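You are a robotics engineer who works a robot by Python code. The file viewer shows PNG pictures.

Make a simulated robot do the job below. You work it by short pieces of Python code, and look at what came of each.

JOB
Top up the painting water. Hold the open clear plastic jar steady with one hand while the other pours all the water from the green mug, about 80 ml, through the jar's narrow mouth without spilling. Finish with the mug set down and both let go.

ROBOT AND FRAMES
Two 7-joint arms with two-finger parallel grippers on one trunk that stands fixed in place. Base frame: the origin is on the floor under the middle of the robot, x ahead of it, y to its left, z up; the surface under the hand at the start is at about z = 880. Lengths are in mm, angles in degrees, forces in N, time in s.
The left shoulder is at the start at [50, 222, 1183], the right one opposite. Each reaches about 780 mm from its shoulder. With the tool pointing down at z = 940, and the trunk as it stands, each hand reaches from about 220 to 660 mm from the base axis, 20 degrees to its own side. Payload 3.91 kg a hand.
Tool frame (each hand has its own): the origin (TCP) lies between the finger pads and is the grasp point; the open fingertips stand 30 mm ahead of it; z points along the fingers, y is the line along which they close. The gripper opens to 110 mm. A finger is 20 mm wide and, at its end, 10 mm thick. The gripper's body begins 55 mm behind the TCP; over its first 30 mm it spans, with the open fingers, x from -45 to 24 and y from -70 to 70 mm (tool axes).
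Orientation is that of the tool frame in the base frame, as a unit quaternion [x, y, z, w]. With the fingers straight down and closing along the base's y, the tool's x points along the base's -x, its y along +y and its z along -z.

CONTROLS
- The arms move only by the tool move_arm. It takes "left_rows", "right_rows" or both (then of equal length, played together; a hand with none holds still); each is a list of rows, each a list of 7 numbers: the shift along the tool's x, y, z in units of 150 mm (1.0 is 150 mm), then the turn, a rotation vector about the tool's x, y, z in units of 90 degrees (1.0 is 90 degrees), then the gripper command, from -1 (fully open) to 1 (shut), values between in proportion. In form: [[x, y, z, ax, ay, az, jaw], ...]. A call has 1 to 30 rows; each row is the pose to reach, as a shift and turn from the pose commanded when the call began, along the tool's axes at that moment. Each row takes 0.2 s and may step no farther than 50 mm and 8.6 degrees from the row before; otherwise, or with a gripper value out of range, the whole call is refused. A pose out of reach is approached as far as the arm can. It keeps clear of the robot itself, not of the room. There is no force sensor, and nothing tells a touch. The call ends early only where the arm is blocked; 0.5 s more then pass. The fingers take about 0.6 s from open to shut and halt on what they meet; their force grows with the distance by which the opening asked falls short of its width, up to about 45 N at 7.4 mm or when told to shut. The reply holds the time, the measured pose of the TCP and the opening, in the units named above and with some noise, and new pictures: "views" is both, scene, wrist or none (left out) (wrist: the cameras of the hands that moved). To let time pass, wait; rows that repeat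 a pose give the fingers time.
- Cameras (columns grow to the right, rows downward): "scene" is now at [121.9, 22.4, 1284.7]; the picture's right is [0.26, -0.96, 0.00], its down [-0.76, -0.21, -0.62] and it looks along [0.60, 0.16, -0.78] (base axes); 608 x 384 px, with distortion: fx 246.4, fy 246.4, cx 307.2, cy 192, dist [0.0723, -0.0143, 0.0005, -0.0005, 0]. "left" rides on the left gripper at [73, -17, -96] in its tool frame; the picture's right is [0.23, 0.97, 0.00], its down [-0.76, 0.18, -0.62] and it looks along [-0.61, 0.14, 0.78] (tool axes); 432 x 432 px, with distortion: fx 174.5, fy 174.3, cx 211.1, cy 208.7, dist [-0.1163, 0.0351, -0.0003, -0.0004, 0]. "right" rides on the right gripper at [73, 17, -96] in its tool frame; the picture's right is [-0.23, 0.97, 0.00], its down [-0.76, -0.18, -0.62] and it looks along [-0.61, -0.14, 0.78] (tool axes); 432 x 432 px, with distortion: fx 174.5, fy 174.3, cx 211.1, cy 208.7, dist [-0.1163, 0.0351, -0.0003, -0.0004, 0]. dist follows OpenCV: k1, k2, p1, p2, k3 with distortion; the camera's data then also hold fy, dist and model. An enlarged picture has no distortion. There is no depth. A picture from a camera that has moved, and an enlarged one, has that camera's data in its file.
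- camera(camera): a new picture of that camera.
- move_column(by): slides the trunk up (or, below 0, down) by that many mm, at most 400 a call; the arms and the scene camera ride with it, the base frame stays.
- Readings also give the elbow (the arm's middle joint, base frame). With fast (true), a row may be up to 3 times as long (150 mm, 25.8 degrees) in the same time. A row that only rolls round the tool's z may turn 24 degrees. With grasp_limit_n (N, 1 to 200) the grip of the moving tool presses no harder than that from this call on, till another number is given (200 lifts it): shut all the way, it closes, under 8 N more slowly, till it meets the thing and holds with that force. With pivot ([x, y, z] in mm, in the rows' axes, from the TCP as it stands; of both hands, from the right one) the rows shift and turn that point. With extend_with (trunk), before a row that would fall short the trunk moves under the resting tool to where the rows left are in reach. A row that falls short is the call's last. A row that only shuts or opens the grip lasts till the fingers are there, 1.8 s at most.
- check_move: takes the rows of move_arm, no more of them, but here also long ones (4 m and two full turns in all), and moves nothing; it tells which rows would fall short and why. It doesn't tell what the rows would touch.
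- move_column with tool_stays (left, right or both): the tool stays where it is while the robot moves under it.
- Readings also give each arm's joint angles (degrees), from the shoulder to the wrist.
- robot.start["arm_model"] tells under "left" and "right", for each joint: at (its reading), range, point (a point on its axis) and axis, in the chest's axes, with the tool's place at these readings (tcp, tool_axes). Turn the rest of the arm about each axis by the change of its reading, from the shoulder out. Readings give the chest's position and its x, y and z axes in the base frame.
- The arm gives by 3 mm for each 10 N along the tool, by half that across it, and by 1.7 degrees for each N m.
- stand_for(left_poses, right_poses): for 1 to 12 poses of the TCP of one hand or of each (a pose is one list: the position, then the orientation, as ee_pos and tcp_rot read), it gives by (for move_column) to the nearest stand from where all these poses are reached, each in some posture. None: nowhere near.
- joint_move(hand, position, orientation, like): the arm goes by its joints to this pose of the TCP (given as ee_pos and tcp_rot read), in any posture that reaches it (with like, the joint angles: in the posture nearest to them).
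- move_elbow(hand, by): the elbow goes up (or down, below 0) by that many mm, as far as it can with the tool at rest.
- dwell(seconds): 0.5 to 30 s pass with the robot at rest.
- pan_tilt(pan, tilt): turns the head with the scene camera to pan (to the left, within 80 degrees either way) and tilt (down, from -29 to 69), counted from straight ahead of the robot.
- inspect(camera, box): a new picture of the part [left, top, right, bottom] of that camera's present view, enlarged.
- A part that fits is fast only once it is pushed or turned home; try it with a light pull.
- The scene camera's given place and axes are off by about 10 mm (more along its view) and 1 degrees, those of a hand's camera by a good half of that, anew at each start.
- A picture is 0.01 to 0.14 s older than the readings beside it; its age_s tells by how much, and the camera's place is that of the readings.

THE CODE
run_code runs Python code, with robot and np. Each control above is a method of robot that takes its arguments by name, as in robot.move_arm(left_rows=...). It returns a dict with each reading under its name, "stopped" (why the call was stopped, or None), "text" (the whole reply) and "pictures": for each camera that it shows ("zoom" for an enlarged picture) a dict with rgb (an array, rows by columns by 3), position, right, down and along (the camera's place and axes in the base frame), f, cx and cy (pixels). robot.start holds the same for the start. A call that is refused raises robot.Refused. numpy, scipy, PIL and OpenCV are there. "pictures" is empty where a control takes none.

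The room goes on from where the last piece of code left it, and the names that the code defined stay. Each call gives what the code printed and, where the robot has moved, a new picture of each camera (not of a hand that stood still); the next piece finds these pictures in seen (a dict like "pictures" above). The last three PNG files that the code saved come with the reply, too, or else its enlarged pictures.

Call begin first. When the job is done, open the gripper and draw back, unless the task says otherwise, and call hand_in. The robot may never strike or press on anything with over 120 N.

Request:
begin()

```text
The code runs in /workdir/runs/start0.
time: 0.0
left_ee_pos: [372.0, 157.5, 1267.7]
left_tcp_rot: [0.0, 1.0, -0.001, 0.0]
left_grip_width: 109.9
left_joint angles: [124.1, 37.1, -81.3, 94.2, -58.0, 115.1, -113.3]
left_elbow: [256.5, 388.2, 1326.7]
right_ee_pos: [410.6, -220.0, 1288.1]
right_tcp_rot: [0.001, 1.0, -0.001, 0.001]
right_grip_width: 109.9
right_joint angles: [133.2, 40.1, -95.9, 82.7, 121.5, -115.2, 48.2]
right_elbow: [227.2, -398.8, 1344.1]
trunk travel left (down, up): [-425.0, 57.0]
chest position: [-0.1, -0.3, 1183.2]
chest axes: [[1.0, 0.0, 0.0], [0.0, 1.0, 0.0], [0.0, 0.0, 1.0]]
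head pan, tilt: [15.2, 51.6]
at 0 s; pictures: scene, right, left
```

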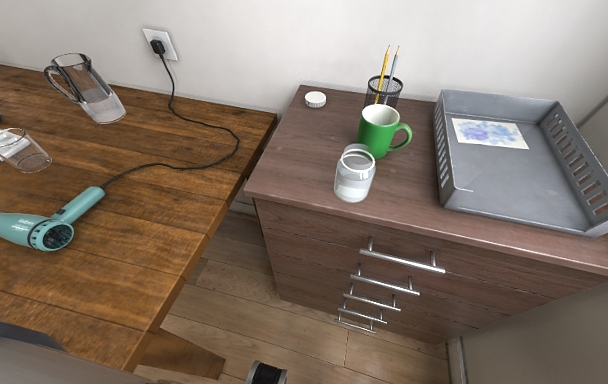

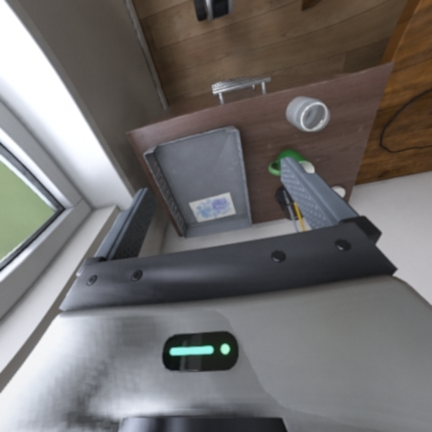

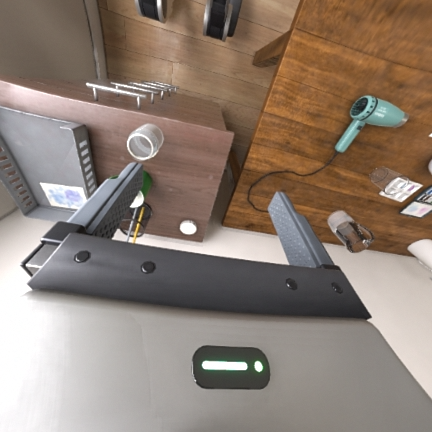

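```python
import json
print(robot.start.keys())
for k,v in robot.start.items():
    if k!='pictures': print(k, v)
for k,v in robot.start['pictures'].items():
    print(k,{a:b for a,b in v.items() if a!='rgb'})
z=robot.inspect(camera='scene',box=[300,70,440,210])
print({a:b for a,b in z['pictures']['zoom'].items() if a!='rgb'})
print(z['text'])
```

```text
dict_keys(['stopped', 'text', 'time', 'left_ee_pos', 'left_tcp_rot', 'left_grip_width', 'left_joint angles', 'left_elbow', 'right_ee_pos', 'right_tcp_rot', 'right_grip_width', 'right_joint angles', 'right_elbow', 'trunk travel left (down, up)', 'chest position', 'chest axes', 'head pan, tilt', 'pictures', 'arm_model'])
stopped None
text time: 0.0
left_ee_pos: [372.0, 157.5, 1267.7]
left_tcp_rot: [0.0, 1.0, -0.001, 0.0]
left_grip_width: 109.9
left_joint angles: [124.1, 37.1, -81.3, 94.2, -58.0, 115.1, -113.3]
left_elbow: [256.5, 388.2, 1326.7]
right_ee_pos: [410.6, -220.0, 1288.1]
right_tcp_rot: [0.001, 1.0, -0.001, 0.001]
right_grip_width: 109.9
right_joint angles: [133.2, 40.1, -95.9, 82.7, 121.5, -115.2, 48.2]
right_elbow: [227.2, -398.8, 1344.1]
trunk travel left (down, up): [-425.0, 57.0]
chest position: [-0.1, -0.3, 1183.2]
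chest axes: [[1.0, 0.0, 0.0], [0.0, 1.0, 0.0], [0.0, 0.0, 1.0]]
head pan, tilt: [15.2, 51.6]
time 0.0
left_ee_pos [372.0, 157.5, 1267.7]
left_tcp_rot [0.0, 1.0, -0.001, 0.0]
left_grip_width 109.9
left_joint angles [124.1, 37.1, -81.3, 94.2, -58.0, 115.1, -113.3]
left_elbow [256.5, 388.2, 1326.7]
right_ee_pos [410.6, -220.0, 1288.1]
right_tcp_rot [0.001, 1.0, -0.001, 0.001]
right_grip_width 109.9
right_joint angles [133.2, 40.1, -95.9, 82.7, 121.5, -115.2, 48.2]
right_elbow [227.2, -398.8, 1344.1]
trunk travel left (down, up) [-425.0, 57.0]
chest position [-0.1, -0.3, 1183.2]
chest axes [[1.0, 0.0, 0.0], [0.0, 1.0, 0.0], [0.0, 0.0, 1.0]]
head pan, tilt [15.2, 51.6]
arm_model {'left': {'at': [124.1, 37.06, -81.3, 94.24, -57.98, 115.07, -113.27], 'range': [[-66.0, 170.0], [-23.0, 147.0], [-147.0, 147.0], [2.0, 144.0], [-164.0, 164.0], [-115.0, 115.0], [-172.0, 172.0]], 'point': [[50.0, 157.8, 0.0], [50.0, 222.2, 0.0], [109.0, 276.0, 39.9], [254.8, 385.8, 142.3], [301.6, 320.1, 191.1], [371.9, 157.3, 274.3], [371.9, 157.2, 219.3]], 'axis': [[0.0, -1.0, 0.0], [-0.5607, 0.0, 0.828], [-0.6608, -0.6027, -0.4474], [0.6297, -0.1207, -0.7674], [-0.3586, 0.8312, -0.4249], [0.9182, 0.3962, 0.0002], [-0.0007, 0.0011, 1.0]], 'slides': [False, False, False, False, False, False, False], 'tcp': [372.0, 157.1, 84.3], 'tool_axes': [[-1.0, -0.0012, -0.0007], [-0.0012, 1.0, -0.0011], [0.0007, -0.0011, -1.0]]}, 'right': {'at': [133.18, 40.06, -95.9, 82.72, 121.52, -115.16, 48.17], 'range': [[-66.0, 170.0], [-23.0, 147.0], [-147.0, 147.0], [2.0, 144.0], [-164.0, 164.0], [-115.0, 115.0], [-172.0, 172.0]], 'point': [[50.0, -157.8, 0.0], [50.0, -222.2, 0.0], [99.8, -279.7, 46.8], [226.8, -398.6, 163.1], [292.2, -351.2, 211.9], [410.3, -219.3, 295.5], [410.4, -219.2, 240.5]], 'axis': [[0.0, -1.0, 0.0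], [0.6844, 0.0, -0.7292], [0.5581, -0.6436, 0.5238], [-0.6325, 0.0787, 0.7706], [0.6035, 0.6736, 0.4266], [0.7445, -0.6676, 0.0008], [0.0016, 0.0007, -1.0]], 'slides': [False, False, False, False, False, False, False], 'tcp': [410.7, -219.1, 105.5], 'tool_axes': [[-1.0, 0.001, -0.0016], [0.001, 1.0, 0.0007], [0.0016, 0.0007, -1.0]]}}
scene {'position': array([ 121.9,   22.4, 1284.7]), 'right': array([ 0.263 , -0.9648,  0.    ]), 'down': array([-0.7558, -0.206 , -0.6215]), 'along': array([ 0.5997,  0.1635, -0.7834]), 'f': 246.4, 'cx': 307.2, 'cy': 192.0, 'fy': 246.4, 'dist': array([ 0.0723, -0.0143,  0.0005, -0.0005,  0.    ]), 'model': 'radial', 'age_s': 0.036}
right {'position': array([ 336.3, -202.2, 1384.1]), 'right': array([0.228 , 0.9737, 0.0017]), 'down': array([ 0.7596, -0.1788,  0.6252]), 'along': array([ 0.609 , -0.1413, -0.7805]), 'f': 174.5, 'cx': 211.1, 'cy': 208.7, 'fy': 174.3, 'dist': array([-0.1163,  0.0351, -0.0003, -0.0004,  0.    ]), 'model': 'radial', 'age_s': 0.027}
left {'position': array([ 297.8,  140.8, 1363.8]), 'right': array([-0.2282,  0.9736, -0.0023]), 'down': array([0.7609, 0.1798, 0.6235]), 'along': array([ 0.6075,  0.1406, -0.7818]), 'f': 174.5, 'cx': 211.1, 'cy': 208.7, 'fy': 174.3, 'dist': array([-0.1163,  0.0351, -0.0003, -0.0004,  0.    ]), 'model': 'radial', 'age_s': 0.016}
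{'position': array([ 121.9,   22.4, 1284.7]), 'right': array([ 0.263 , -0.9648,  0.    ]), 'down': array([-0.7558, -0.206 , -0.6215]), 'along': array([ 0.5997,  0.1635, -0.7834]), 'f': 685.3, 'cx': 132.7, 'cy': 333.9, 'age_s': 0.036}
2.78 times; it has an f, cx and cy of its own
at 0 s; pictures: 002_zoom.png
```

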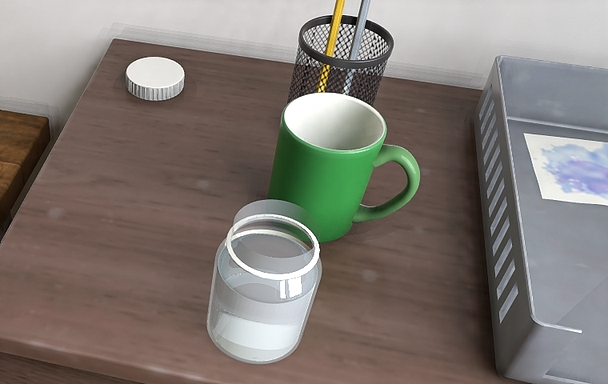

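```python
import cv2
from PIL import Image, ImageDraw
from scipy.spatial.transform import Rotation as Rot
from scipy.optimize import least_squares
np.set_printoptions(precision=2,suppress=True,linewidth=160)
def Kof(p): return np.array([[p['f'],0,p['cx']],[0,p.get('fy',p['f']),p['cy']],[0,0,1.]])
def Rof(p): return np.stack([p['right'],p['down'],p['along']],1).astype(float)
def ray(p,uv):
    d=p.get('dist',None)
    if d is None: d=np.zeros(5)
    x=cv2.undistortPointsIter(np.array([[uv]],float),Kof(p),np.array(d,float),None,None,(3,100,1e-9))[0,0]
    v=Rof(p)@np.array([x[0],x[1],1]); return v/np.linalg.norm(v)
def proj(p,P):
    P=np.atleast_2d(np.array(P,float))
    d=p.get('dist',None)
    if d is None: d=np.zeros(5)
    Q=(P-p['position'])@Rof(p)
    uv,_=cv2.projectPoints(Q.reshape(-1,1,3),np.zeros(3),np.zeros(3),Kof(p),np.array(d,float))
    return uv.reshape(-1,2)
def onz(p,uv,z):
    v=ray(p,uv); return p['position']+v*(z-p['position'][2])/v[2]
def tri(obs):
    A=np.zeros((3,3));b=np.zeros(3)
    for p,uv in obs:
        v=ray(p,uv);M=np.eye(3)-np.outer(v,v);A+=M;b+=M@p['position']
    X=np.linalg.solve(A,b)
    return X,[np.linalg.norm(np.cross(X-p['position'],ray(p,uv))) for p,uv in obs]
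def save(p,name,s=1):
    im=Image.fromarray(np.array(p['rgb']).astype(np.uint8))
    if s!=1: im=im.resize((int(im.width*s),int(im.height*s)),Image.BICUBIC)
    im.save(name)
def zoom(cam,box): return robot.inspect(camera=cam,box=box)['pictures']['zoom']
S0=robot.start['pictures']
zs=zoom('scene',[310,95,420,210]); zr=zoom('right',[255,85,345,185]); zl=zoom('left',[105,110,195,210])
save(zs,'a.png',2);save(zr,'b.png',2);save(zl,'c.png',2)
print(zs['rgb'].shape,zr['rgb'].shape)
print('jar mouth',tri([(S0['scene'],(358,158)),(S0['right'],(314,116)),(S0['left'],(141,146))]))
print('lid',tri([(S0['scene'],(315.5,96.5)),(S0['right'],(339,192)),(S0['left'],(188,228))]))
print('corner',tri([(S0['scene'],(244,189)),(S0['right'],(393,63)),(S0['left'],(234,133))]))
```

```text
(384, 608, 3) (432, 432, 3)
jar mouth (array([458.36,  13.92, 970.33]), [np.float64(6.5153508070925135), np.float64(7.141131247621281), np.float64(2.5100263564098215)])
lid (array([747.14, 163.43, 907.6 ]), [np.float64(5.288458811157105), np.float64(7.760190307897241), np.float64(9.819681902910547)])
corner (array([404.82, 231.46, 876.3 ]), [np.float64(7.003443701564961), np.float64(5.685084896638281), np.float64(3.714231876597283)])
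at 0 s; pictures: a.png, b.png, c.png
```

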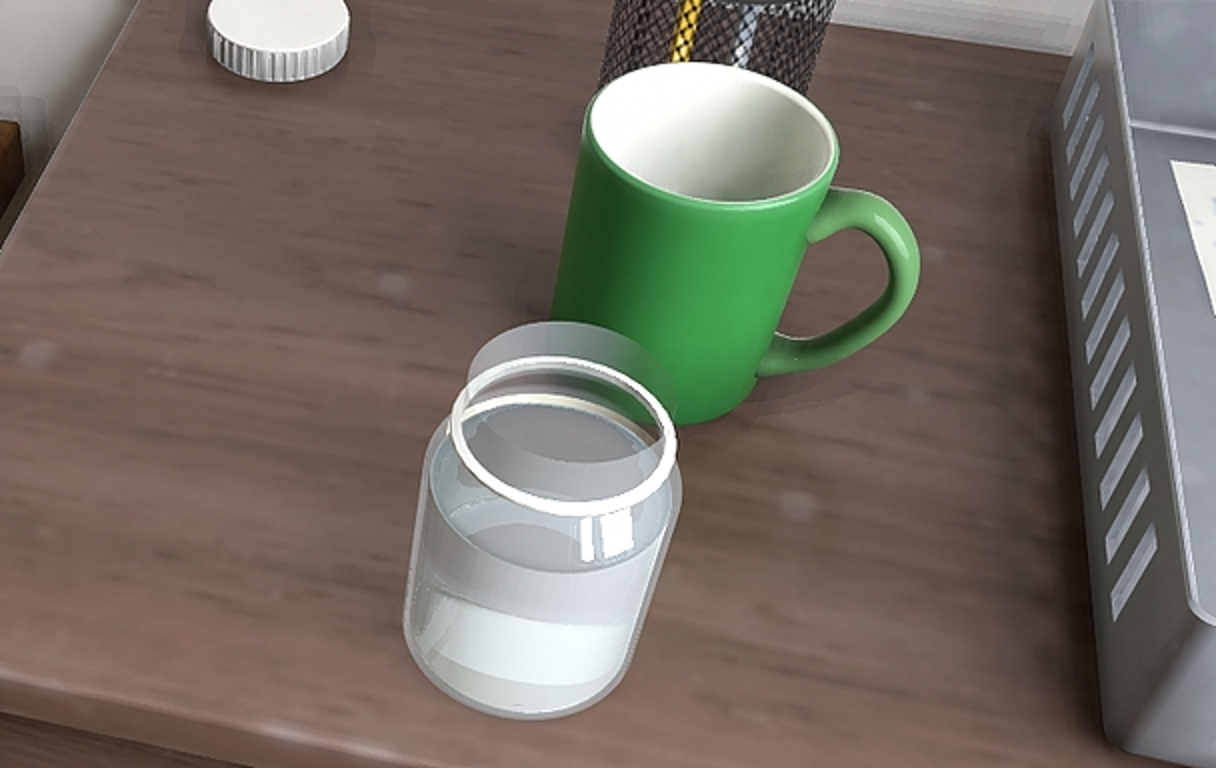

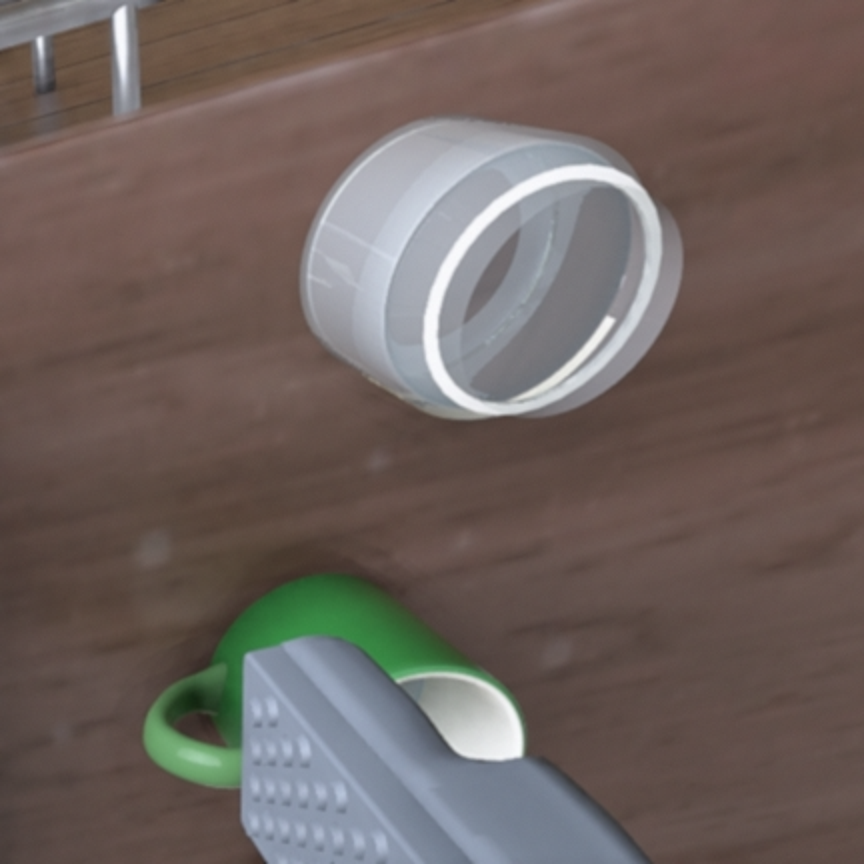

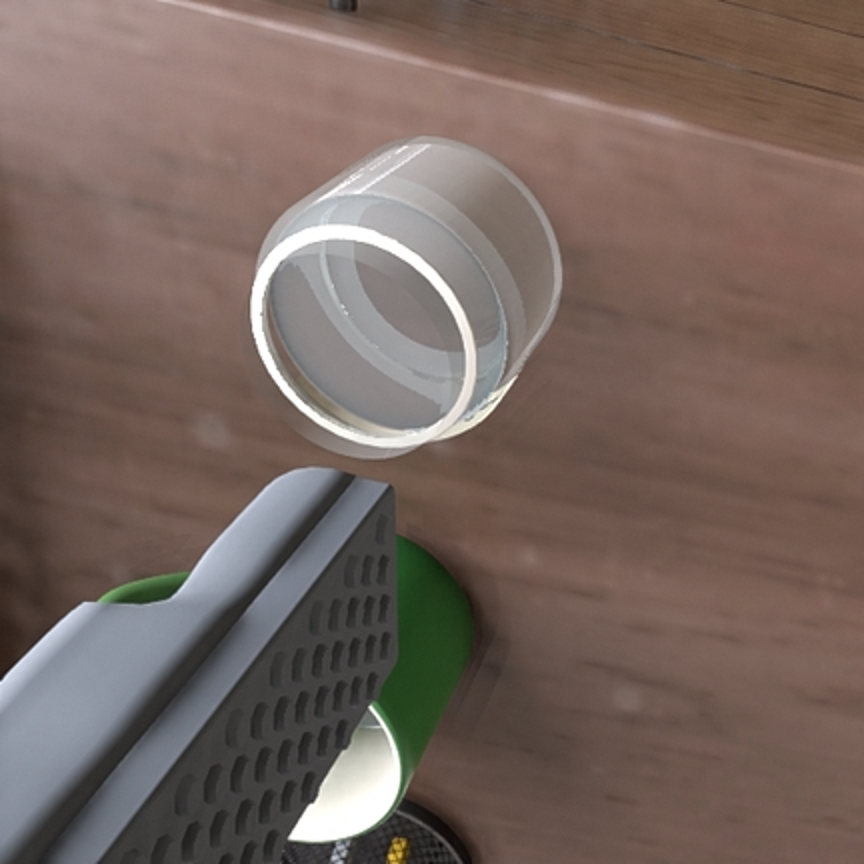

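```python
sc=S0['scene']
for n,uv,z in [('corner FL',(244,189),880),('corner BL',(300,85),880),('front R',(607,266),880),('tray FL base',(442,208),880),('tray FL top',(453,190),950),('tray BL top',(441,90),950),('mug top',(380.5,115),980),('mug handle',(412,134),940),('pen top',(385,84),980),('wood corner',(277,114),780)]:
    print(n,onz(sc,uv,z))
print('tray FL top',tri([(sc,(453,190)),(S0['right'],(235,127)),(S0['left'],(73,129))]))
print('tray BL top',tri([(sc,(441,90)),(S0['right'],(251,221))]))
cur={}
def upd(r):
    for h in ['left','right']:
        if h+'_ee_pos' in r:
            cur[h]=(np.array(r[h+'_ee_pos'],float),Rot.from_quat(r[h+'_tcp_rot']))
    global last; last=r
    return r
upd(robot.start)
cmd={h:cur[h] for h in cur}
jaw={'left':-1.,'right':-1.}
def torows(h,poses,jaws=None,base=None):
    p0,R0=base or cmd[h]; rows=[]
    for i,(p,R) in enumerate(poses):
        j=jaw[h] if jaws is None else (jaws[i] if hasattr(jaws,'__len__') else jaws)
        rows.append([float(v) for v in list(R0.inv().apply(np.array(p)-p0)/150)+list((R0.inv()*R).as_rotvec()/(np.pi/2))+[j]])
    return rows
def interp(a,b,step=30,astep=6,n=None,ease=True):
    d=np.linalg.norm(b[0]-a[0]); rv=(a[1].inv()*b[1]).as_rotvec()
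    if n is None: n=max(1,int(np.ceil(max(d/step,np.degrees(np.linalg.norm(rv))/astep)*(1.3 if ease else 1))))
    out=[]
    for i in range(1,n+1):
        t=i/n
        if ease: t=0.5*t+0.5*(0.5-0.5*np.cos(np.pi*t))
        out.append((a[0]+(b[0]-a[0])*t,a[1]*Rot.from_rotvec(rv*t)))
    return out
def show(r):
    for h in ['left','right']:
        print(h,r[h+'_ee_pos'],r[h+'_tcp_rot'],'w',r[h+'_grip_width'],'J',r[h+'_joint angles'],'E',r[h+'_elbow'])
    print('t',r['time'],'stopped',r['stopped'],'chest',r['chest position'])
def play(h,poses,jaws=None,quiet=False,**kw):
    for i in range(0,len(poses),30):
        ch=poses[i:i+30]
        jj=jaws[i:i+30] if hasattr(jaws,'__len__') else jaws
        rows=torows(h,ch,jj)
        r=upd(robot.move_arm(**{h+'_rows':rows},**kw))
        jaw[h]=rows[-1][6]
        cmd[h]=(np.array(ch[-1][0],float),ch[-1][1])
        e=np.linalg.norm(cur[h][0]-cmd[h][0]); ea=np.degrees((cur[h][1].inv()*cmd[h][1]).magnitude())
        if r['stopped'] or e>6 or ea>3:
            print('!!! deviation',e,ea,r['text']); return r
    if not quiet: print(h,'err %.1f mm %.2f deg'%(e,ea),cur[h][0],'w',r[h+'_grip_width'],'J',r[h+'_joint angles'],'t',r['time'])
    return r
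def goto(h,p,R=None,step=30,astep=6,**kw):
    return play(h,interp(cmd[h],(np.array(p,float),R if R is not None else cmd[h][1]),step,astep),**kw)
def side(yaw,pitch=0,roll=0):
    # fingers pointing to azimuth yaw, pitched down by pitch, camera on top
    R0=Rot.from_matrix(np.array([[0,0,1],[0,-1,0],[1,0,0]],float).T)
    return Rot.from_euler('z',yaw,degrees=True)*Rot.from_euler('y',pitch,degrees=True)*Rot.from_euler('x',roll,degrees=True)*R0
print(side(0).as_matrix(), side(0,90).as_quat())
```

```text
corner FL [404.49 237.43 880.  ]
corner BL [839.52 241.38 880.  ]
front R [ 412.42 -396.35  880.  ]
tray FL base [ 462.64 -158.33  880.  ]
tray FL top [ 447.9  -146.83  950.  ]
tray BL top [ 776.87 -142.9   950.  ]
mug top [590.96  -6.73 980.  ]
mug handle [599.27 -81.69 940.  ]
pen top [716.5  -5.4 980. ]
wood corner [812.83 318.87 780.  ]
tray FL top (array([ 458.68, -162.24,  936.74]), [np.float64(8.824682751019951), np.float64(10.116265481078068), np.float64(6.299994108985246)])
tray BL top (array([ 775.3 , -151.65,  942.99]), [np.float64(10.711460502288231), np.float64(10.711460502288203)])
[[ 0.  0.  1.]
 [ 0. -1.  0.]
 [ 1.  0.  0.]] [1. 0. 0. 0.]
at 0 s; pictures: none, as the robot has not moved
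```

```python
r=upd(robot.pan_tilt(pan=-60,tilt=45)); PR=r['pictures']['scene']; save(PR,'a.png',1.5)
r=upd(robot.pan_tilt(pan=60,tilt=45)); PL=r['pictures']['scene']; save(PL,'b.png',1.5)
r=upd(robot.pan_tilt(pan=0,tilt=42)); PC=r['pictures']['scene']; save(PC,'c.png',1.5)
ZC=zoom('scene',[250,110,370,250])
print({a:b for a,b in PC.items() if a!='rgb'})
```

```text
{'position': array([ 134.8,    0.1, 1299.7]), 'right': array([ 0., -1.,  0.]), 'down': array([-0.67, -0.  , -0.74]), 'along': array([ 0.74,  0.  , -0.67]), 'f': 246.4, 'cx': 307.2, 'cy': 192.0, 'fy': 246.4, 'dist': array([ 0.07, -0.01,  0.  , -0.  ,  0.  ]), 'model': 'radial', 'age_s': 0.033}
at 6 s; pictures: scene, a.png, b.png, c.png
```

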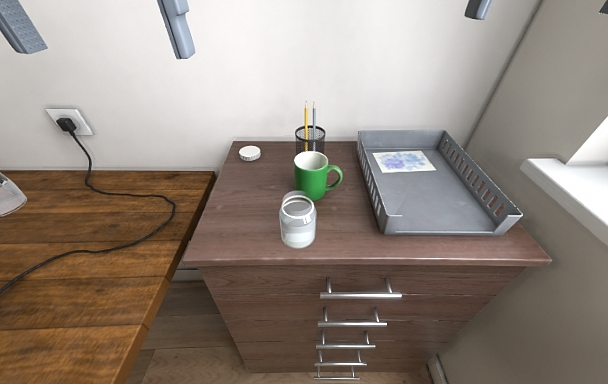

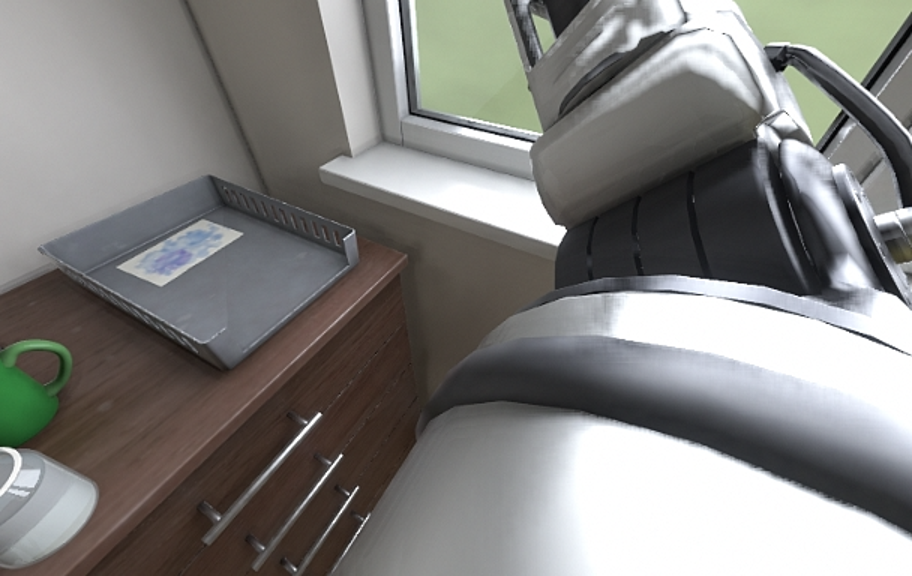

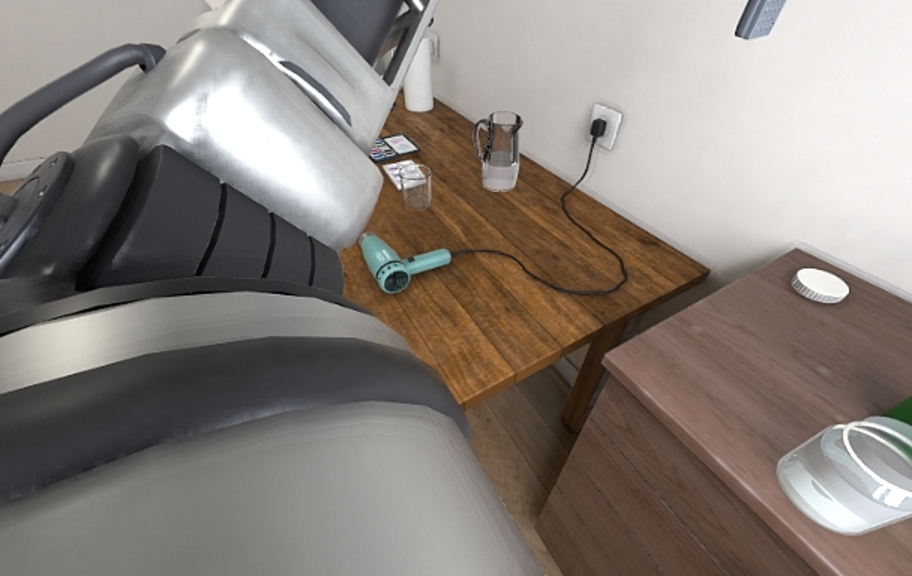

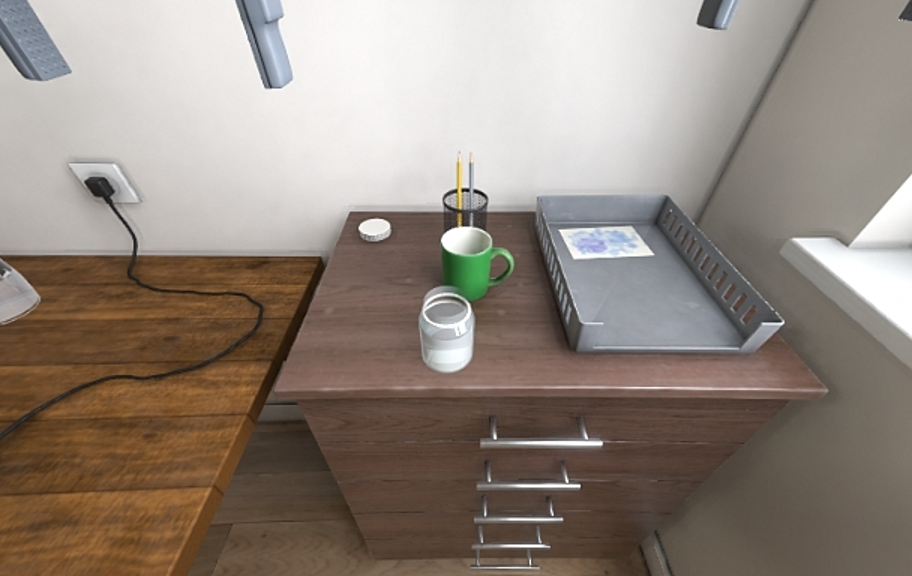

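```python
print('sill',tri([(PR,(320/1.5,168/1.5)),(PC,(793/1.5,238/1.5))]))
print('sill rays',[onz(PC,(793/1.5,238/1.5),z) for z in (800,850,900,950)])
print('chest FR',onz(PC,(828/1.5,393/1.5),880),onz(PR,(407/1.5,255/1.5),880))
print('floor corner',onz(PC,(655/1.5,535/1.5),60))
AM=robot.start['arm_model']
def fk(h,q,chest=None):
    m=AM[h]; 
    if chest is None: chest=np.array(last['chest position'])
    R=np.eye(3);t=np.zeros(3);pts=[]
    for i in range(7):
        a=np.array(m['axis'][i]);p=np.array(m['point'][i])
        pts.append(R@p+t+chest)
        Ri=Rot.from_rotvec(a/np.linalg.norm(a)*np.radians(q[i]-m['at'][i])).as_matrix()
        t=t+R@(p-Ri@p);R=R@Ri
    return R@np.array(m['tcp'])+t+chest, Rot.from_matrix(R@np.array(m['tool_axes']).T),np.array(pts)
def ik(h,p,R,q0,chest=None,w=0.02,qref=None):
    rg=np.array(AM[h]['range']); q0=np.clip(np.array(q0,float),rg[:,0]+1,rg[:,1]-1)
    qref=q0 if qref is None else np.array(qref)
    def f(q):
        P,Q,_=fk(h,q,chest); return np.r_[P-p,np.degrees((Q.inv()*R).as_rotvec())*4,w*(q-qref)]
    s=least_squares(f,q0,bounds=(rg[:,0],rg[:,1]))
    return s.x,np.linalg.norm(s.fun[:6])
rng=np.random.default_rng(0)
def sols(h,p,R,n=14,chest=None):
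    rg=np.array(AM[h]['range']);out=[]
    for i in range(n):
        q,e=ik(h,np.array(p,float),R,rng.uniform(rg[:,0],rg[:,1]),chest,qref=rg.mean(1))
        if e<2 and all(np.abs(q-o).max()>10 for o in out): out.append(q)
    for q in out: print('  ',q.round(0),'elbow',fk(h,q,chest)[2][3].round(0))
    return out
for yaw in (30,45):
    print('right',yaw); sols('right',[458,14,925],side(yaw,10))
for yaw in (-45,-60):
    print('left',yaw); sols('left',[591,-7,935],side(yaw,0))
    print('left pour',yaw); sols('left',[505,45,1030],side(yaw,0,100))
```

```text
sill (array([ 607.61, -488.88,  975.05]), [np.float64(1.5017916901410937), np.float64(1.5017916901411406)])
sill rays [array([ 858.79, -748.74,  800.  ]), array([ 786.35, -673.81,  850.  ]), array([ 713.91, -598.88,  900.  ]), array([ 641.46, -523.95,  950.  ])]
chest FR [ 407.06 -454.3   880.  ] [ 414.36 -461.6   880.  ]
floor corner [ 474.54 -545.48   60.  ]
right 30
   [ 38.  31. -80. 111. -34. -48. -98.] elbow [ 218. -357.  977.]
   [-12. -23. -13. 111.  26. -35. 129.] elbow [  12. -102.  913.]
   [  -9.  -13.  -19.  111. -162.   31.  -33.] elbow [  22. -147.  896.]
   [ 15.  21. -53. 111. 154.  36.  51.] elbow [ 136. -316.  913.]
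right 45
   [ -5. -18.  -7. 109.  44. -51. 119.] elbow [  43. -127.  901.]
   [ 46.  37. -85. 109. -34. -28. -91.] elbow [ 232. -386. 1012.]
   [   4.   10.  -29.  109. -143.   30.  -25.] elbow [  87. -265.  890.]
left -45
   [ 53.  26. -80.  76. -97. -16. -24.] elbow [ 272.  333. 1018.]
   [ 46.  24. -70.  76.  69.  10. 163.] elbow [256. 326. 995.]
   [ 20. -14.  -0.  76.  69. -42. 100.] elbow [169. 150. 919.]
left pour -45
   [ 57.  48. -81. 113. 137.  21.   8.] elbow [ 232.  429. 1070.]
   [  24.   33.  -38.  113. -143.   18.  -95.] elbow [169. 372. 955.]
   [ 16.  22. -26. 113.  52. -28.  60.] elbow [146. 323. 920.]
   [  67.   48.  -93.  113.  -50.  -25. -160.] elbow [ 246.  430. 1099.]
left -60
   [ 38.  16. -44.  65. -50.  30. -95.] elbow [241. 289. 964.]
   [ 29. -11.   4.  65.  77. -59.  94.] elbow [208. 168. 936.]
   [  72.   23. -111.   65. -118.  -35.   20.] elbow [ 315.  321. 1090.]
left pour -60
   [ 21.  23. -23. 104.  88. -38.  30.] elbow [167. 331. 932.]
   [  65.   49.  -88.  104. -125.  -12.  -85.] elbow [ 241.  434. 1096.]
   [ 62.  49. -84. 104.  46.  11. 102.] elbow [ 237.  433. 1086.]
   [  32.   37.  -42.  104.  -76.   21. -154.] elbow [191. 391. 982.]
at 6 s; pictures: none, as the robot has not moved
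```

```python
def jpath(h,q1,n=8):
    q0=np.array(last[h+'_joint angles'])
    for t in np.linspace(0,1,n+1):
        P,Q,pts=fk(h,q0+(np.array(q1)-q0)*t)
        print('   tcp',P.round(0),'z',Q.apply([0,0,1]),'x',Q.apply([1,0,0]),'elb',pts[3].round(0),'wr',pts[5].round(0))
print('L grasp'); sols('left',[591,-7,935],side(-60,15))
Rp=Rot.from_rotvec(np.radians(100)*np.array([np.cos(np.radians(-60)),np.sin(np.radians(-60)),0]))*side(-60,15)
print('L pour'); sols('left',[505,45,1030],Rp)
print('L view'); sols('left',[500,150,1120],side(-55,20))
print('R grasp'); sols('right',[458,14,920],side(40,12))
print('R view'); sols('right',[400,-110,1120],side(35,15))
```

```text
L grasp
   [ 30. -13.   5.  72.  53. -66. 111.] elbow [214. 155. 943.]
   [  85.   22. -123.   72. -112.  -22.   24.] elbow [ 329.  320. 1146.]
   [ 52.  25. -66.  72. -65.  21. -62.] elbow [ 275.  330. 1020.]
L pour
   [  23.   32.  -38.  112. -139.   15. -100.] elbow [165. 369. 950.]
   [ 16.  23. -27. 112.  55. -23.  58.] elbow [146. 330. 922.]
   [  61.   48.  -87.  112.  -56.  -24. -158.] elbow [ 238.  429. 1079.]
L view
   [ 36.  41. -15. 113.  81. -62. 163.] elbow [ 200.  413. 1010.]
   [134. -23. 145. 113. -63. -93.  45.] elbow [ 262.  116. 1365.]
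   [-33. 147.   8. 113. -99. -34.  35.] elbow [ 205.  381. 1382.]
   [ 56.  61. -47. 113. -84.  38. -17.] elbow [ 186.  476. 1106.]
   [ 134.  -23.  145.  113.  117.   93. -135.] elbow [ 261.  116. 1365.]
   [-56. 118.  49. 113. -17.  11. -66.] elbow [ 185.  477. 1257.]
R grasp
   [ 45.  35. -85. 111. -30. -36. -95.] elbow [ 232. -378. 1006.]
   [ -8. -23.  -7. 111.  36. -49. 120.] elbow [  31. -104.  910.]
   [  -0.    3.  -26.  111. -153.   33.  -23.] elbow [  67. -231.  885.]
R view
at 6 s; pictures: none, as the robot has not moved
```

```python
qR,e=ik('right',np.array([490,-170,1120.]),side(20,10),[20,21,-53,111,154,36,51]); print(qR,e); jpath('right',qR)
qL,e=ik('left',np.array([540,190,1130.]),side(-40,10),[29,0,4,90,77,-59,94]); print(qL,e); jpath('left',qL)
qL2,e=ik('left',np.array([540,190,1130.]),side(-40,10),[52,25,-66,72,-65,21,-62]); print(qL2,e); jpath('left',qL2)
```

```text
[ 130.72   54.57 -147.    133.3   164.     48.06  124.81] 10.266685700070376
   tcp [ 411. -220. 1289.] z [ 0.  0. -1.] x [-1.  0. -0.] elb [ 227. -399. 1346.] wr [ 410. -220. 1479.]
   tcp [ 432. -172. 1251.] z [ 0.08  0.22 -0.97] x [-0.99  0.15 -0.04] elb [ 225. -407. 1340.] wr [ 417. -214. 1435.]
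   tcp [ 445. -129. 1220.] z [ 0.13  0.44 -0.89] x [-0.95  0.32  0.02] elb [ 222. -415. 1333.] wr [ 420. -212. 1389.]
   tcp [ 455.  -94. 1199.] z [ 0.19  0.63 -0.75] x [-0.86  0.48  0.18] elb [ 219. -422. 1326.] wr [ 418. -213. 1342.]
   tcp [ 464.  -72. 1185.] z [ 0.29  0.76 -0.58] x [-0.71  0.58  0.4 ] elb [ 216. -430. 1319.] wr [ 409. -216. 1296.]
   tcp [ 476.  -69. 1174.] z [ 0.43  0.81 -0.41] x [-0.5   0.59  0.64] elb [ 212. -437. 1311.] wr [ 394. -222. 1251.]
   tcp [ 488.  -84. 1160.] z [ 0.6   0.75 -0.26] x [-0.25  0.49  0.84] elb [ 208. -445. 1304.] wr [ 374. -228. 1210.]
   tcp [ 495. -120. 1141.] z [ 0.78  0.6  -0.17] x [-0.02  0.29  0.96] elb [ 203. -452. 1296.] wr [ 347. -234. 1173.]
   tcp [ 491. -171. 1116.] z [ 0.92  0.36 -0.14] x [0.13 0.05 0.99] elb [ 198. -459. 1289.] wr [ 315. -239. 1142.]
[ 31.64   4.67  14.16 112.54  53.03 -81.18 149.36] 0.012431891988730417
   tcp [ 372.  157. 1268.] z [ 0. -0. -1.] x [-1. -0. -0.] elb [ 255.  386. 1325.] wr [ 372.  157. 1458.]
   tcp [ 335.   36. 1278.] z [-0.21 -0.52 -0.83] x [-0.89 -0.24  0.38] elb [ 287.  369. 1289.] wr [ 374.  135. 1435.]
   tcp [ 291.  -30. 1353.] z [-0.45 -0.83 -0.33] x [-0.34 -0.18  0.92] elb [ 311.  351. 1245.] wr [ 376.  128. 1415.]
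   tcp [ 295.  -25. 1452.] z [-0.45 -0.84  0.3 ] x [0.54 0.01 0.84] elb [ 326.  334. 1194.] wr [ 382.  134. 1395.]
   tcp [ 364.   33. 1514.] z [-0.14 -0.64  0.76] x [ 0.99 -0.16  0.05] elb [ 329.  318. 1140.] wr [ 391.  154. 1370.]
   tcp [ 467.  106. 1496.] z [ 0.34 -0.41  0.84] x [ 0.52 -0.67 -0.54] elb [ 320.  301. 1085.] wr [ 402.  184. 1336.]
   tcp [ 553.  160. 1400.] z [ 0.75 -0.33  0.58] x [-0.26 -0.94 -0.2 ] elb [ 299.  284. 1031.] wr [ 411.  223. 1290.]
   tcp [ 580.  185. 1263.] z [ 0.89 -0.43  0.16] x [-0.43 -0.66  0.62] elb [266. 268. 982.] wr [ 412.  266. 1232.]
   tcp [ 540.  190. 1130.] z [ 0.75 -0.63 -0.17] x [ 0.13 -0.11  0.98] elb [222. 251. 941.] wr [ 397.  310. 1163.]
[  45.63   60.61  -39.04  112.54 -105.94   26.85    0.71] 0.04403338980721302
   tcp [ 372.  157. 1268.] z [ 0. -0. -1.] x [-1. -0. -0.] elb [ 255.  386. 1325.] wr [ 372.  157. 1458.]
   tcp [ 405.  138. 1234.] z [ 0.06 -0.2  -0.98] x [-0.96 -0.27 -0.  ] elb [ 267.  399. 1286.] wr [ 394.  176. 1420.]
   tcp [ 436.  124. 1207.] z [ 0.14 -0.38 -0.92] x [-0.85 -0.52  0.09] elb [ 271.  411. 1247.] wr [ 410.  196. 1381.]
   tcp [ 465.  117. 1185.] z [ 0.23 -0.52 -0.82] x [-0.67 -0.7   0.26] elb [ 269.  423. 1209.] wr [ 421.  216. 1341.]
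   tcp [ 491.  118. 1168.] z [ 0.34 -0.62 -0.7 ] x [-0.45 -0.77  0.46] elb [ 259.  435. 1174.] wr [ 426.  237. 1302.]
   tcp [ 513.  128. 1154.] z [ 0.46 -0.68 -0.57] x [-0.23 -0.72  0.66] elb [ 243.  446. 1144.] wr [ 426.  257. 1263.]
   tcp [ 530.  145. 1143.] z [ 0.58 -0.69 -0.44] x [-0.05 -0.57  0.82] elb [ 223.  456. 1118.] wr [ 420.  276. 1227.]
   tcp [ 539.  167. 1135.] z [ 0.68 -0.67 -0.31] x [ 0.07 -0.35  0.93] elb [ 199.  466. 1098.] wr [ 410.  294. 1193.]
   tcp [ 540.  190. 1130.] z [ 0.75 -0.63 -0.17] x [ 0.13 -0.11  0.98] elb [ 173.  475. 1085.] wr [ 397.  310. 1163.]
at 6 s; pictures: none, as the robot has not moved
```

```python
qR,e=ik('right',np.array([490,-170,1120.]),side(20,10),[20,0,-13,125,26,-60,129]); print(qR,e); jpath('right',qR)
qL2,e=ik('left',np.array([540,190,1130.]),side(-40,10),[35,30,-10,112,-120,55,-10]); print(qL2,e); jpath('left',qL2)
```

```text
[ 19.44 -10.55   7.79 133.88  21.08 -78.82 158.19] 0.006056298364301273
   tcp [ 411. -220. 1289.] z [ 0.  0. -1.] x [-1.  0. -0.] elb [ 227. -399. 1346.] wr [ 410. -220. 1479.]
   tcp [ 435. -152. 1239.] z [ 0.11 -0.02 -0.99] x [-0.99  0.04 -0.11] elb [ 275. -372. 1311.] wr [ 414. -148. 1428.]
   tcp [ 441.  -82. 1200.] z [ 0.21  0.09 -0.97] x [-0.97  0.1  -0.2 ] elb [ 312. -343. 1259.] wr [ 401.  -99. 1385.]
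   tcp [ 435.  -18. 1180.] z [ 0.28  0.31 -0.91] x [-0.95  0.24 -0.21] elb [ 333. -314. 1197.] wr [ 381.  -76. 1353.]
   tcp [ 427.   27. 1183.] z [ 0.33  0.56 -0.76] x [-0.9   0.43 -0.08] elb [ 336. -285. 1128.] wr [ 365.  -79. 1328.]
   tcp [ 432.   38. 1200.] z [ 0.4   0.74 -0.54] x [-0.78  0.58  0.23] elb [ 319. -256. 1060.] wr [ 356. -103. 1302.]
   tcp [ 455.    7. 1209.] z [ 0.54  0.78 -0.3 ] x [-0.53  0.6   0.61] elb [ 283. -227.  998.] wr [ 352. -142. 1265.]
   tcp [ 484.  -67. 1186.] z [ 0.75  0.64 -0.15] x [-0.17  0.41  0.9 ] elb [ 231. -199.  947.] wr [ 341. -189. 1214.]
   tcp [ 490. -170. 1120.] z [ 0.93  0.34 -0.17] x [0.16 0.06 0.98] elb [ 166. -171.  913.] wr [ 314. -234. 1153.]
[  29.47   33.71   -6.06  112.56 -113.56   55.08  -14.47] 0.002406812983724948
   tcp [ 372.  157. 1268.] z [ 0. -0. -1.] x [-1. -0. -0.] elb [ 255.  386. 1325.] wr [ 372.  157. 1458.]
   tcp [ 396.  125. 1238.] z [ 0.05 -0.17 -0.98] x [-0.98 -0.17 -0.02] elb [ 279.  384. 1284.] wr [ 387.  157. 1425.]
   tcp [ 416.   96. 1215.] z [ 0.09 -0.35 -0.93] x [-0.93 -0.36  0.05] elb [ 295.  384. 1238.] wr [ 400.  164. 1392.]
   tcp [ 436.   76. 1200.] z [ 0.14 -0.53 -0.84] x [-0.83 -0.52  0.19] elb [ 301.  383. 1189.] wr [ 410.  177. 1359.]
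   tcp [ 458.   67. 1189.] z [ 0.21 -0.68 -0.71] x [-0.67 -0.62  0.4 ] elb [ 297.  383. 1140.] wr [ 418.  195. 1323.]
   tcp [ 482.   73. 1180.] z [ 0.32 -0.77 -0.55] x [-0.46 -0.64  0.62] elb [ 284.  383. 1092.] wr [ 422.  219. 1286.]
   tcp [ 506.   96. 1169.] z [ 0.45 -0.8  -0.4 ] x [-0.23 -0.54  0.81] elb [ 261.  384. 1048.] wr [ 421.  247. 1245.]
   tcp [ 527.  136. 1152.] z [ 0.6  -0.75 -0.27] x [-0.02 -0.35  0.93] elb [ 229.  385. 1009.] wr [ 413.  278. 1204.]
   tcp [ 540.  190. 1130.] z [ 0.75 -0.63 -0.17] x [ 0.13 -0.11  0.98] elb [190. 385. 976.] wr [ 397.  310. 1163.]
at 6 s; pictures: none, as the robot has not moved
```

```python
def jm(h,p,R,like):
    r=upd(robot.joint_move(hand=h,position=[float(x) for x in p],orientation=[float(x) for x in R.as_quat()],like=[float(x) for x in like]))
    cmd[h]=(np.array(p,float),R); show(r); return r
r=jm('left',[540,220,1130],side(-40,10),qL2)
print(r['text'])
```

```text
left [539.2, 221.7, 1130.6] [0.72, -0.264, 0.602, 0.221] w 109.9 J [46.7, 66.0, -40.7, 110.3, -91.4, 23.9, -11.1] E [157.4, 488.7, 1104.0]
right [410.5, -220.0, 1288.2] [0.001, 1.0, -0.001, 0.001] w 109.9 J [133.2, 40.0, -95.8, 82.5, 121.6, -115.3, 48.1] E [226.1, -397.4, 1347.9]
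t 9.0 stopped None chest [-0.5, 0.3, 1182.2]
time: 9.0
left_ee_pos: [539.2, 221.7, 1130.6]
left_tcp_rot: [0.72, -0.264, 0.602, 0.221]
left_grip_width: 109.9
left_joint angles: [46.7, 66.0, -40.7, 110.3, -91.4, 23.9, -11.1]
left_elbow: [157.4, 488.7, 1104.0]
right_ee_pos: [410.5, -220.0, 1288.2]
right_tcp_rot: [0.001, 1.0, -0.001, 0.001]
right_grip_width: 109.9
right_joint angles: [133.2, 40.0, -95.8, 82.5, 121.6, -115.3, 48.1]
right_elbow: [226.1, -397.4, 1347.9]
trunk travel left (down, up): [-425.0, 57.0]
chest position: [-0.5, 0.3, 1182.2]
chest axes: [[1.0, 0.0, 0.0001], [0.0, 1.0, -0.0001], [-0.0001, 0.0001, 1.0]]
head pan, tilt: [0.1, 42.0]
at 9 s; pictures: scene, left
```

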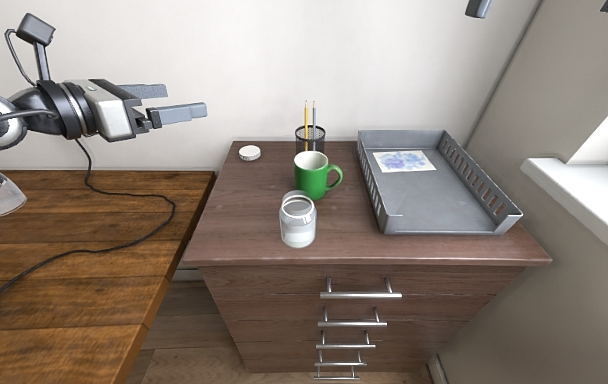

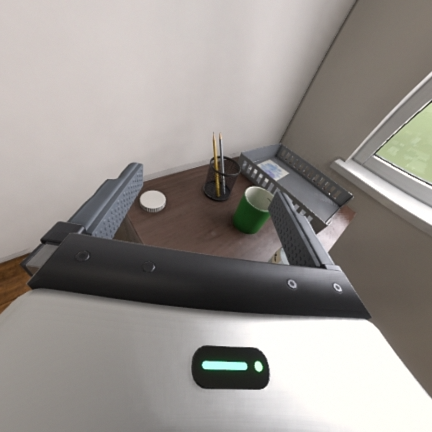

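```python
print('window back',onz(PR,(385/1.5,143/1.5),975),onz(PR,(540/1.5,185/1.5),975),'sill edge',onz(PR,(555/1.5,240/1.5),975))
qR,e=ik('right',np.array([560,-50,1150.]),side(20,15),qR); print(qR,e); jpath('right',qR,4)
r=jm('right',[560,-50,1150],side(20,15),qR)
```

```text
window back [ 576.17 -630.65  975.  ] [ 252.52 -633.49  975.  ] sill edge [ 179.   -503.77  975.  ]
[ 33.83 -22.03  -7.02 113.24  -2.29 -75.65 166.7 ] 0.006625255719311817
   tcp [ 410. -219. 1289.] z [ 0.  0. -1.] x [-1.  0. -0.] elb [ 226. -398. 1346.] wr [ 410. -219. 1479.]
   tcp [ 471.  -80. 1214.] z [ 0.31  0.02 -0.95] x [-0.93  0.21 -0.3 ] elb [ 312. -328. 1275.] wr [ 412.  -84. 1394.]
   tcp [ 477.   54. 1196.] z [ 0.5   0.43 -0.75] x [-0.79  0.59 -0.19] elb [ 345. -253. 1161.] wr [ 381.  -28. 1338.]
   tcp [ 502.   77. 1224.] z [ 0.66  0.66 -0.36] x [-0.42  0.72  0.55] elb [ 310. -178. 1044.] wr [ 376.  -48. 1293.]
   tcp [ 560.  -50. 1150.] z [ 0.91  0.33 -0.26] x [0.24 0.09 0.97] elb [ 219. -108.  965.] wr [ 388. -113. 1199.]
left [539.3, 220.8, 1130.8] [0.72, -0.264, 0.603, 0.221] w 109.9 J [46.3, 65.8, -40.2, 110.3, -91.5, 24.2, -11.2] E [161.2, 488.4, 1099.1]
right [560.0, -50.6, 1149.1] [0.782, 0.139, 0.598, -0.106] w 109.9 J [92.3, 37.5, -89.1, 113.3, -158.4, 57.6, 78.3] E [295.2, -389.4, 1193.8]
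t 15.7 stopped None chest [-0.3, 0.2, 1182.1]
at 16 s; pictures: scene, right
```

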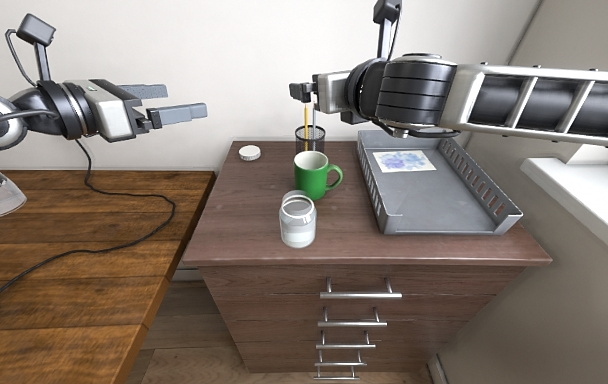

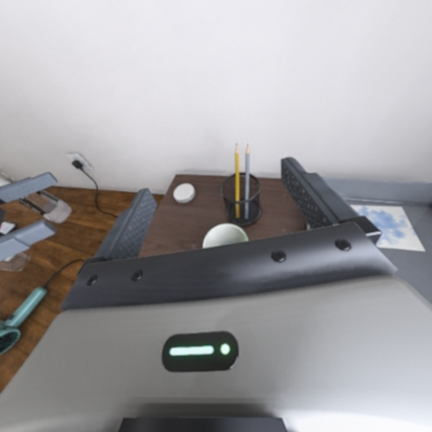

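```python
def wrap(a): return (a+180)%360-180
def ik_el(h,p,R,ez,q0,chest=None):
    def f(q):
        P,Q,pts=fk(h,q,chest); return np.r_[P-p,np.degrees((Q.inv()*R).as_rotvec())*4,0.3*(pts[3][2]-ez)]
    s=least_squares(f,np.array(q0,float)); return wrap(s.x),np.linalg.norm(s.fun)
def fam(h,p,R,q0,zs):
    q=q0
    for z in zs:
        q,e=ik_el(h,np.array(p,float),R,z,q)
        print('   ',q.round(0),'flip',np.array([wrap(q[4]+180),-q[5],wrap(q[6]+180)]).round(0),'elb',fk(h,q)[2][3].round(0),'e%.1f'%e)
for p,R,n in [([560,-50,1150],side(20,15),'now'),([400,-50,1050],side(40,15),'pre-high'),([390,-45,945],side(40,12),'pre'),([458,14,922],side(40,12),'grasp'),([458,14,922],side(25,12),'grasp25')]:
    print(n); fam('right',p,R,[80,37,-89,113,-30,-50,-100],[1150,1100,1050,1000,960,920])
poses=interp(cmd['right'],(np.array([400,-60,1060.]),side(35,15)))+interp((np.array([400,-60,1060.]),side(35,15)),(np.array([390,-45,945.]),side(40,12)))+interp((np.array([390,-45,945.]),side(40,12)),(np.array([458,14,922.]),side(40,12)))
print(robot.check_move(right_rows=torows('right',poses))['text'])
```

```text
now
    [  82.   36.  -77.  113.   21.  -61. -111.] flip [-159.   61.   69.] elb [ 299. -383. 1150.] e0.0
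    [  70.   33.  -63.  113.   19.  -64. -123.] flip [-161.   64.   57.] elb [ 296. -368. 1100.] e0.0
    [  58.   26.  -49.  113.   17.  -68. -135.] flip [-163.   68.   45.] elb [ 290. -340. 1050.] e0.0
    [  48.   15.  -35.  113.   12.  -72. -151.] flip [-168.   72.   29.] elb [ 276. -290. 1000.] e0.0
    [  38.   -5.  -19.  113.    5.  -75. -174.] flip [-175.   75.    6.] elb [ 247. -192.  960.] e0.0
    [ 35. -11. -15. 114.   2. -75. 179.] flip [-178.   75.   -1.] elb [ 234. -162.  955.] e11.0
pre-high
    [  82.   54. -104.  141.   -7.  -49.  -91.] flip [173.  49.  89.] elb [ 238. -451. 1150.] e0.0
    [  64.   55.  -85.  141.   -1.  -48. -106.] flip [179.  48.  74.] elb [ 219. -454. 1100.] e0.0
    [  46.   52.  -66.  141.    6.  -48. -121.] flip [-174.   48.   59.] elb [ 197. -445. 1050.] e0.0
    [  30.   46.  -50.  141.   13.  -50. -137.] flip [-167.   50.   43.] elb [ 172. -424. 1000.] e0.0
    [  20.   38.  -39.  141.   18.  -53. -151.] flip [-162.   53.   29.] elb [ 148. -395.  960.] e0.0
    [  11.   26.  -28.  141.   22.  -58. -167.] flip [-158.   58.   13.] elb [ 120. -346.  920.] e0.0
pre
    [  86.   39. -136.  130.  -42.  -62.  -59.] flip [138.  62. 121.] elb [ 289. -398. 1150.] e0.0
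    [  70.   47. -118.  130.  -41.  -52.  -73.] flip [139.  52. 107.] elb [ 248. -429. 1100.] e0.0
    [ 50.  51. -95. 130. -37. -43. -88.] flip [143.  43.  92.] elb [ 202. -442. 1050.] e0.0
    [  27.   49.  -70.  130.  -28.  -35. -108.] flip [152.  35.  72.] elb [ 150. -436. 1000.] e0.0
    [  11.   43.  -52.  130.  -13.  -30. -131.] flip [167.  30.  49.] elb [ 104. -414.  960.] e0.0
    [  -4.   31.  -34.  130.   10.  -29. -166.] flip [-170.   29.   14.] elb [  50. -364.  920.] e0.0
grasp
    [  86.   23. -133.  111.  -35.  -58.  -51.] flip [145.  58. 129.] elb [ 328. -324. 1150.] e0.0
    [  74.   31. -118.  111.  -36.  -50.  -65.] flip [144.  50. 115.] elb [ 302. -358. 1100.] e0.0
    [  60.   35. -101.  111.  -34.  -42.  -80.] flip [146.  42. 100.] elb [ 268. -376. 1050.] e0.0
    [ 44.  35. -82. 111. -28. -35. -98.] flip [152.  35.  82.] elb [ 227. -378. 1000.] e0.0
    [  30.   32.  -66.  111.  -19.  -30. -119.] flip [161.  30.  61.] elb [ 189. -365.  960.] e0.0
    [  16.   24.  -49.  111.   -2.  -28. -149.] flip [178.  28.  31.] elb [ 141. -331.  920.] e0.0
grasp25
    [  86.   13. -134.  112.  -19.  -77.  -52.] flip [161.  77. 128.] elb [ 341. -277. 1150.] e0.0
    [  75.   22. -121.  112.  -24.  -72.  -65.] flip [156.  72. 115.] elb [ 321. -316. 1100.] e0.0
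    [  62.   27. -107.  112.  -28.  -66.  -78.] flip [152.  66. 102.] elb [ 290. -339. 1050.] e0.0
    [ 48.  29. -90. 112. -31. -60. -91.] flip [149.  60.  89.] elb [ 250. -348. 1000.] e0.0
    [  35.   27.  -76.  112.  -32.  -53. -104.] flip [148.  53.  76.] elb [ 209. -342.  960.] e0.0
    [  20.   22.  -59.  112.  -31.  -45. -120.] flip [149.  45.  60.] elb [ 156. -317.  920.] e0.0
right hand would fall short: row 4, 5, 6 (row 4: joint 5 at its end (1 is at the shoulder); short by 19.0 mm and 1.0 degrees; another posture of the arm reaches the last pose; with extend_with the robot looks for a place from which the rows are in reach)
at 16 s; pictures: scene
```

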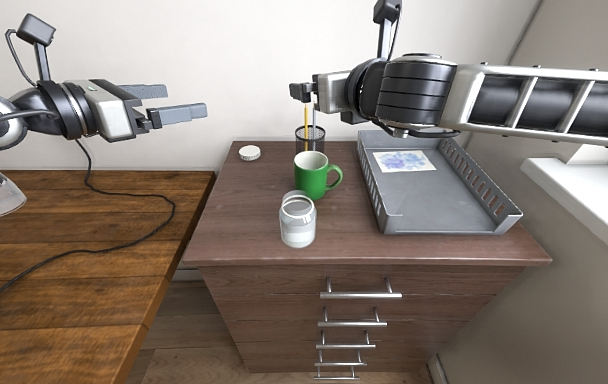

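```python
pv=np.array([520,-30,1170.]);Rv=side(25,20)
qR,e=ik_el('right',pv,Rv,1180,[82,36,-77,113,21,-61,-111]); print(qR,e); jpath('right',qR,8)
```

```text
[  88.54   36.41  -77.57  118.44   33.07  -64.22 -113.3 ] 3.2555331374557644e-13
   tcp [ 560.  -50. 1150.] z [ 0.91  0.33 -0.26] x [0.25 0.09 0.97] elb [ 298. -387. 1192.] wr [ 388. -113. 1200.]
   tcp [ 509.    7. 1124.] z [ 0.66  0.62 -0.42] x [0.31 0.29 0.91] elb [ 298. -387. 1191.] wr [ 384. -112. 1205.]
   tcp [ 452.   52. 1141.] z [ 0.38  0.85 -0.36] x [0.23 0.29 0.93] elb [ 299. -386. 1189.] wr [ 380. -110. 1209.]
   tcp [ 415.   76. 1190.] z [ 0.2   0.97 -0.12] x [0.14 0.09 0.99] elb [ 299. -386. 1188.] wr [ 377. -109. 1213.]
   tcp [ 413.   76. 1248.] z [0.21 0.96 0.16] x [ 0.08 -0.18  0.98] elb [ 299. -385. 1186.] wr [ 373. -108. 1218.]
   tcp [ 444.   56. 1285.] z [0.39 0.86 0.33] x [ 0.02 -0.37  0.93] elb [ 300. -385. 1185.] wr [ 369. -107. 1222.]
   tcp [ 489.   27. 1283.] z [0.65 0.7  0.3 ] x [-0.02 -0.37  0.93] elb [ 300. -384. 1183.] wr [ 366. -106. 1226.]
   tcp [ 522.   -3. 1239.] z [0.84 0.54 0.04] x [ 0.07 -0.19  0.98] elb [ 300. -384. 1182.] wr [ 362. -106. 1231.]
   tcp [ 520.  -30. 1170.] z [ 0.85  0.4  -0.34] x [0.31 0.14 0.94] elb [ 301. -383. 1180.] wr [ 358. -105. 1235.]
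at 16 s; pictures: none, as the robot has not moved
```

```python
LOG=[]
def snap(cam,name=None):
    r=robot.camera(camera=cam); p=r['pictures'][cam]; p['cam']=cam; LOG.append(p)
    if name: save(p,name,2)
    return p
r=goto('left',[540,260,1100],side(-55,15)); show(r)
r=jm('right',pv,Rv,qR)
```

```text
left err 1.3 mm 0.07 deg [ 540.6  260.8 1100.8] w 109.9 J [41.6, 61.5, -30.3, 93.7, -58.5, 47.7, -52.1] t 16.9
left [540.6, 260.8, 1100.8] [0.704, -0.367, 0.54, 0.281] w 109.9 J [41.6, 61.5, -30.3, 93.7, -58.5, 47.7, -52.1] E [162.8, 476.5, 1079.6]
right [559.7, -50.1, 1149.2] [0.782, 0.138, 0.598, -0.106] w 109.9 J [92.3, 37.4, -89.1, 113.3, -158.4, 57.6, 78.3] E [295.2, -389.4, 1193.8]
t 16.9 stopped None chest [-0.4, 0.3, 1182.1]
left [540.9, 260.6, 1100.7] [0.704, -0.367, 0.54, 0.281] w 109.9 J [42.2, 61.8, -30.9, 93.9, -58.4, 47.4, -51.7] E [163.3, 479.8, 1076.6]
right [519.9, -29.9, 1170.0] [0.8, 0.177, 0.559, -0.123] w 109.9 J [97.5, 37.2, -87.0, 118.4, 34.5, -60.5, -106.8] E [298.2, -389.6, 1210.7]
t 21.7 stopped None chest [0.4, -0.8, 1179.7]
at 22 s; pictures: scene, right, left
```

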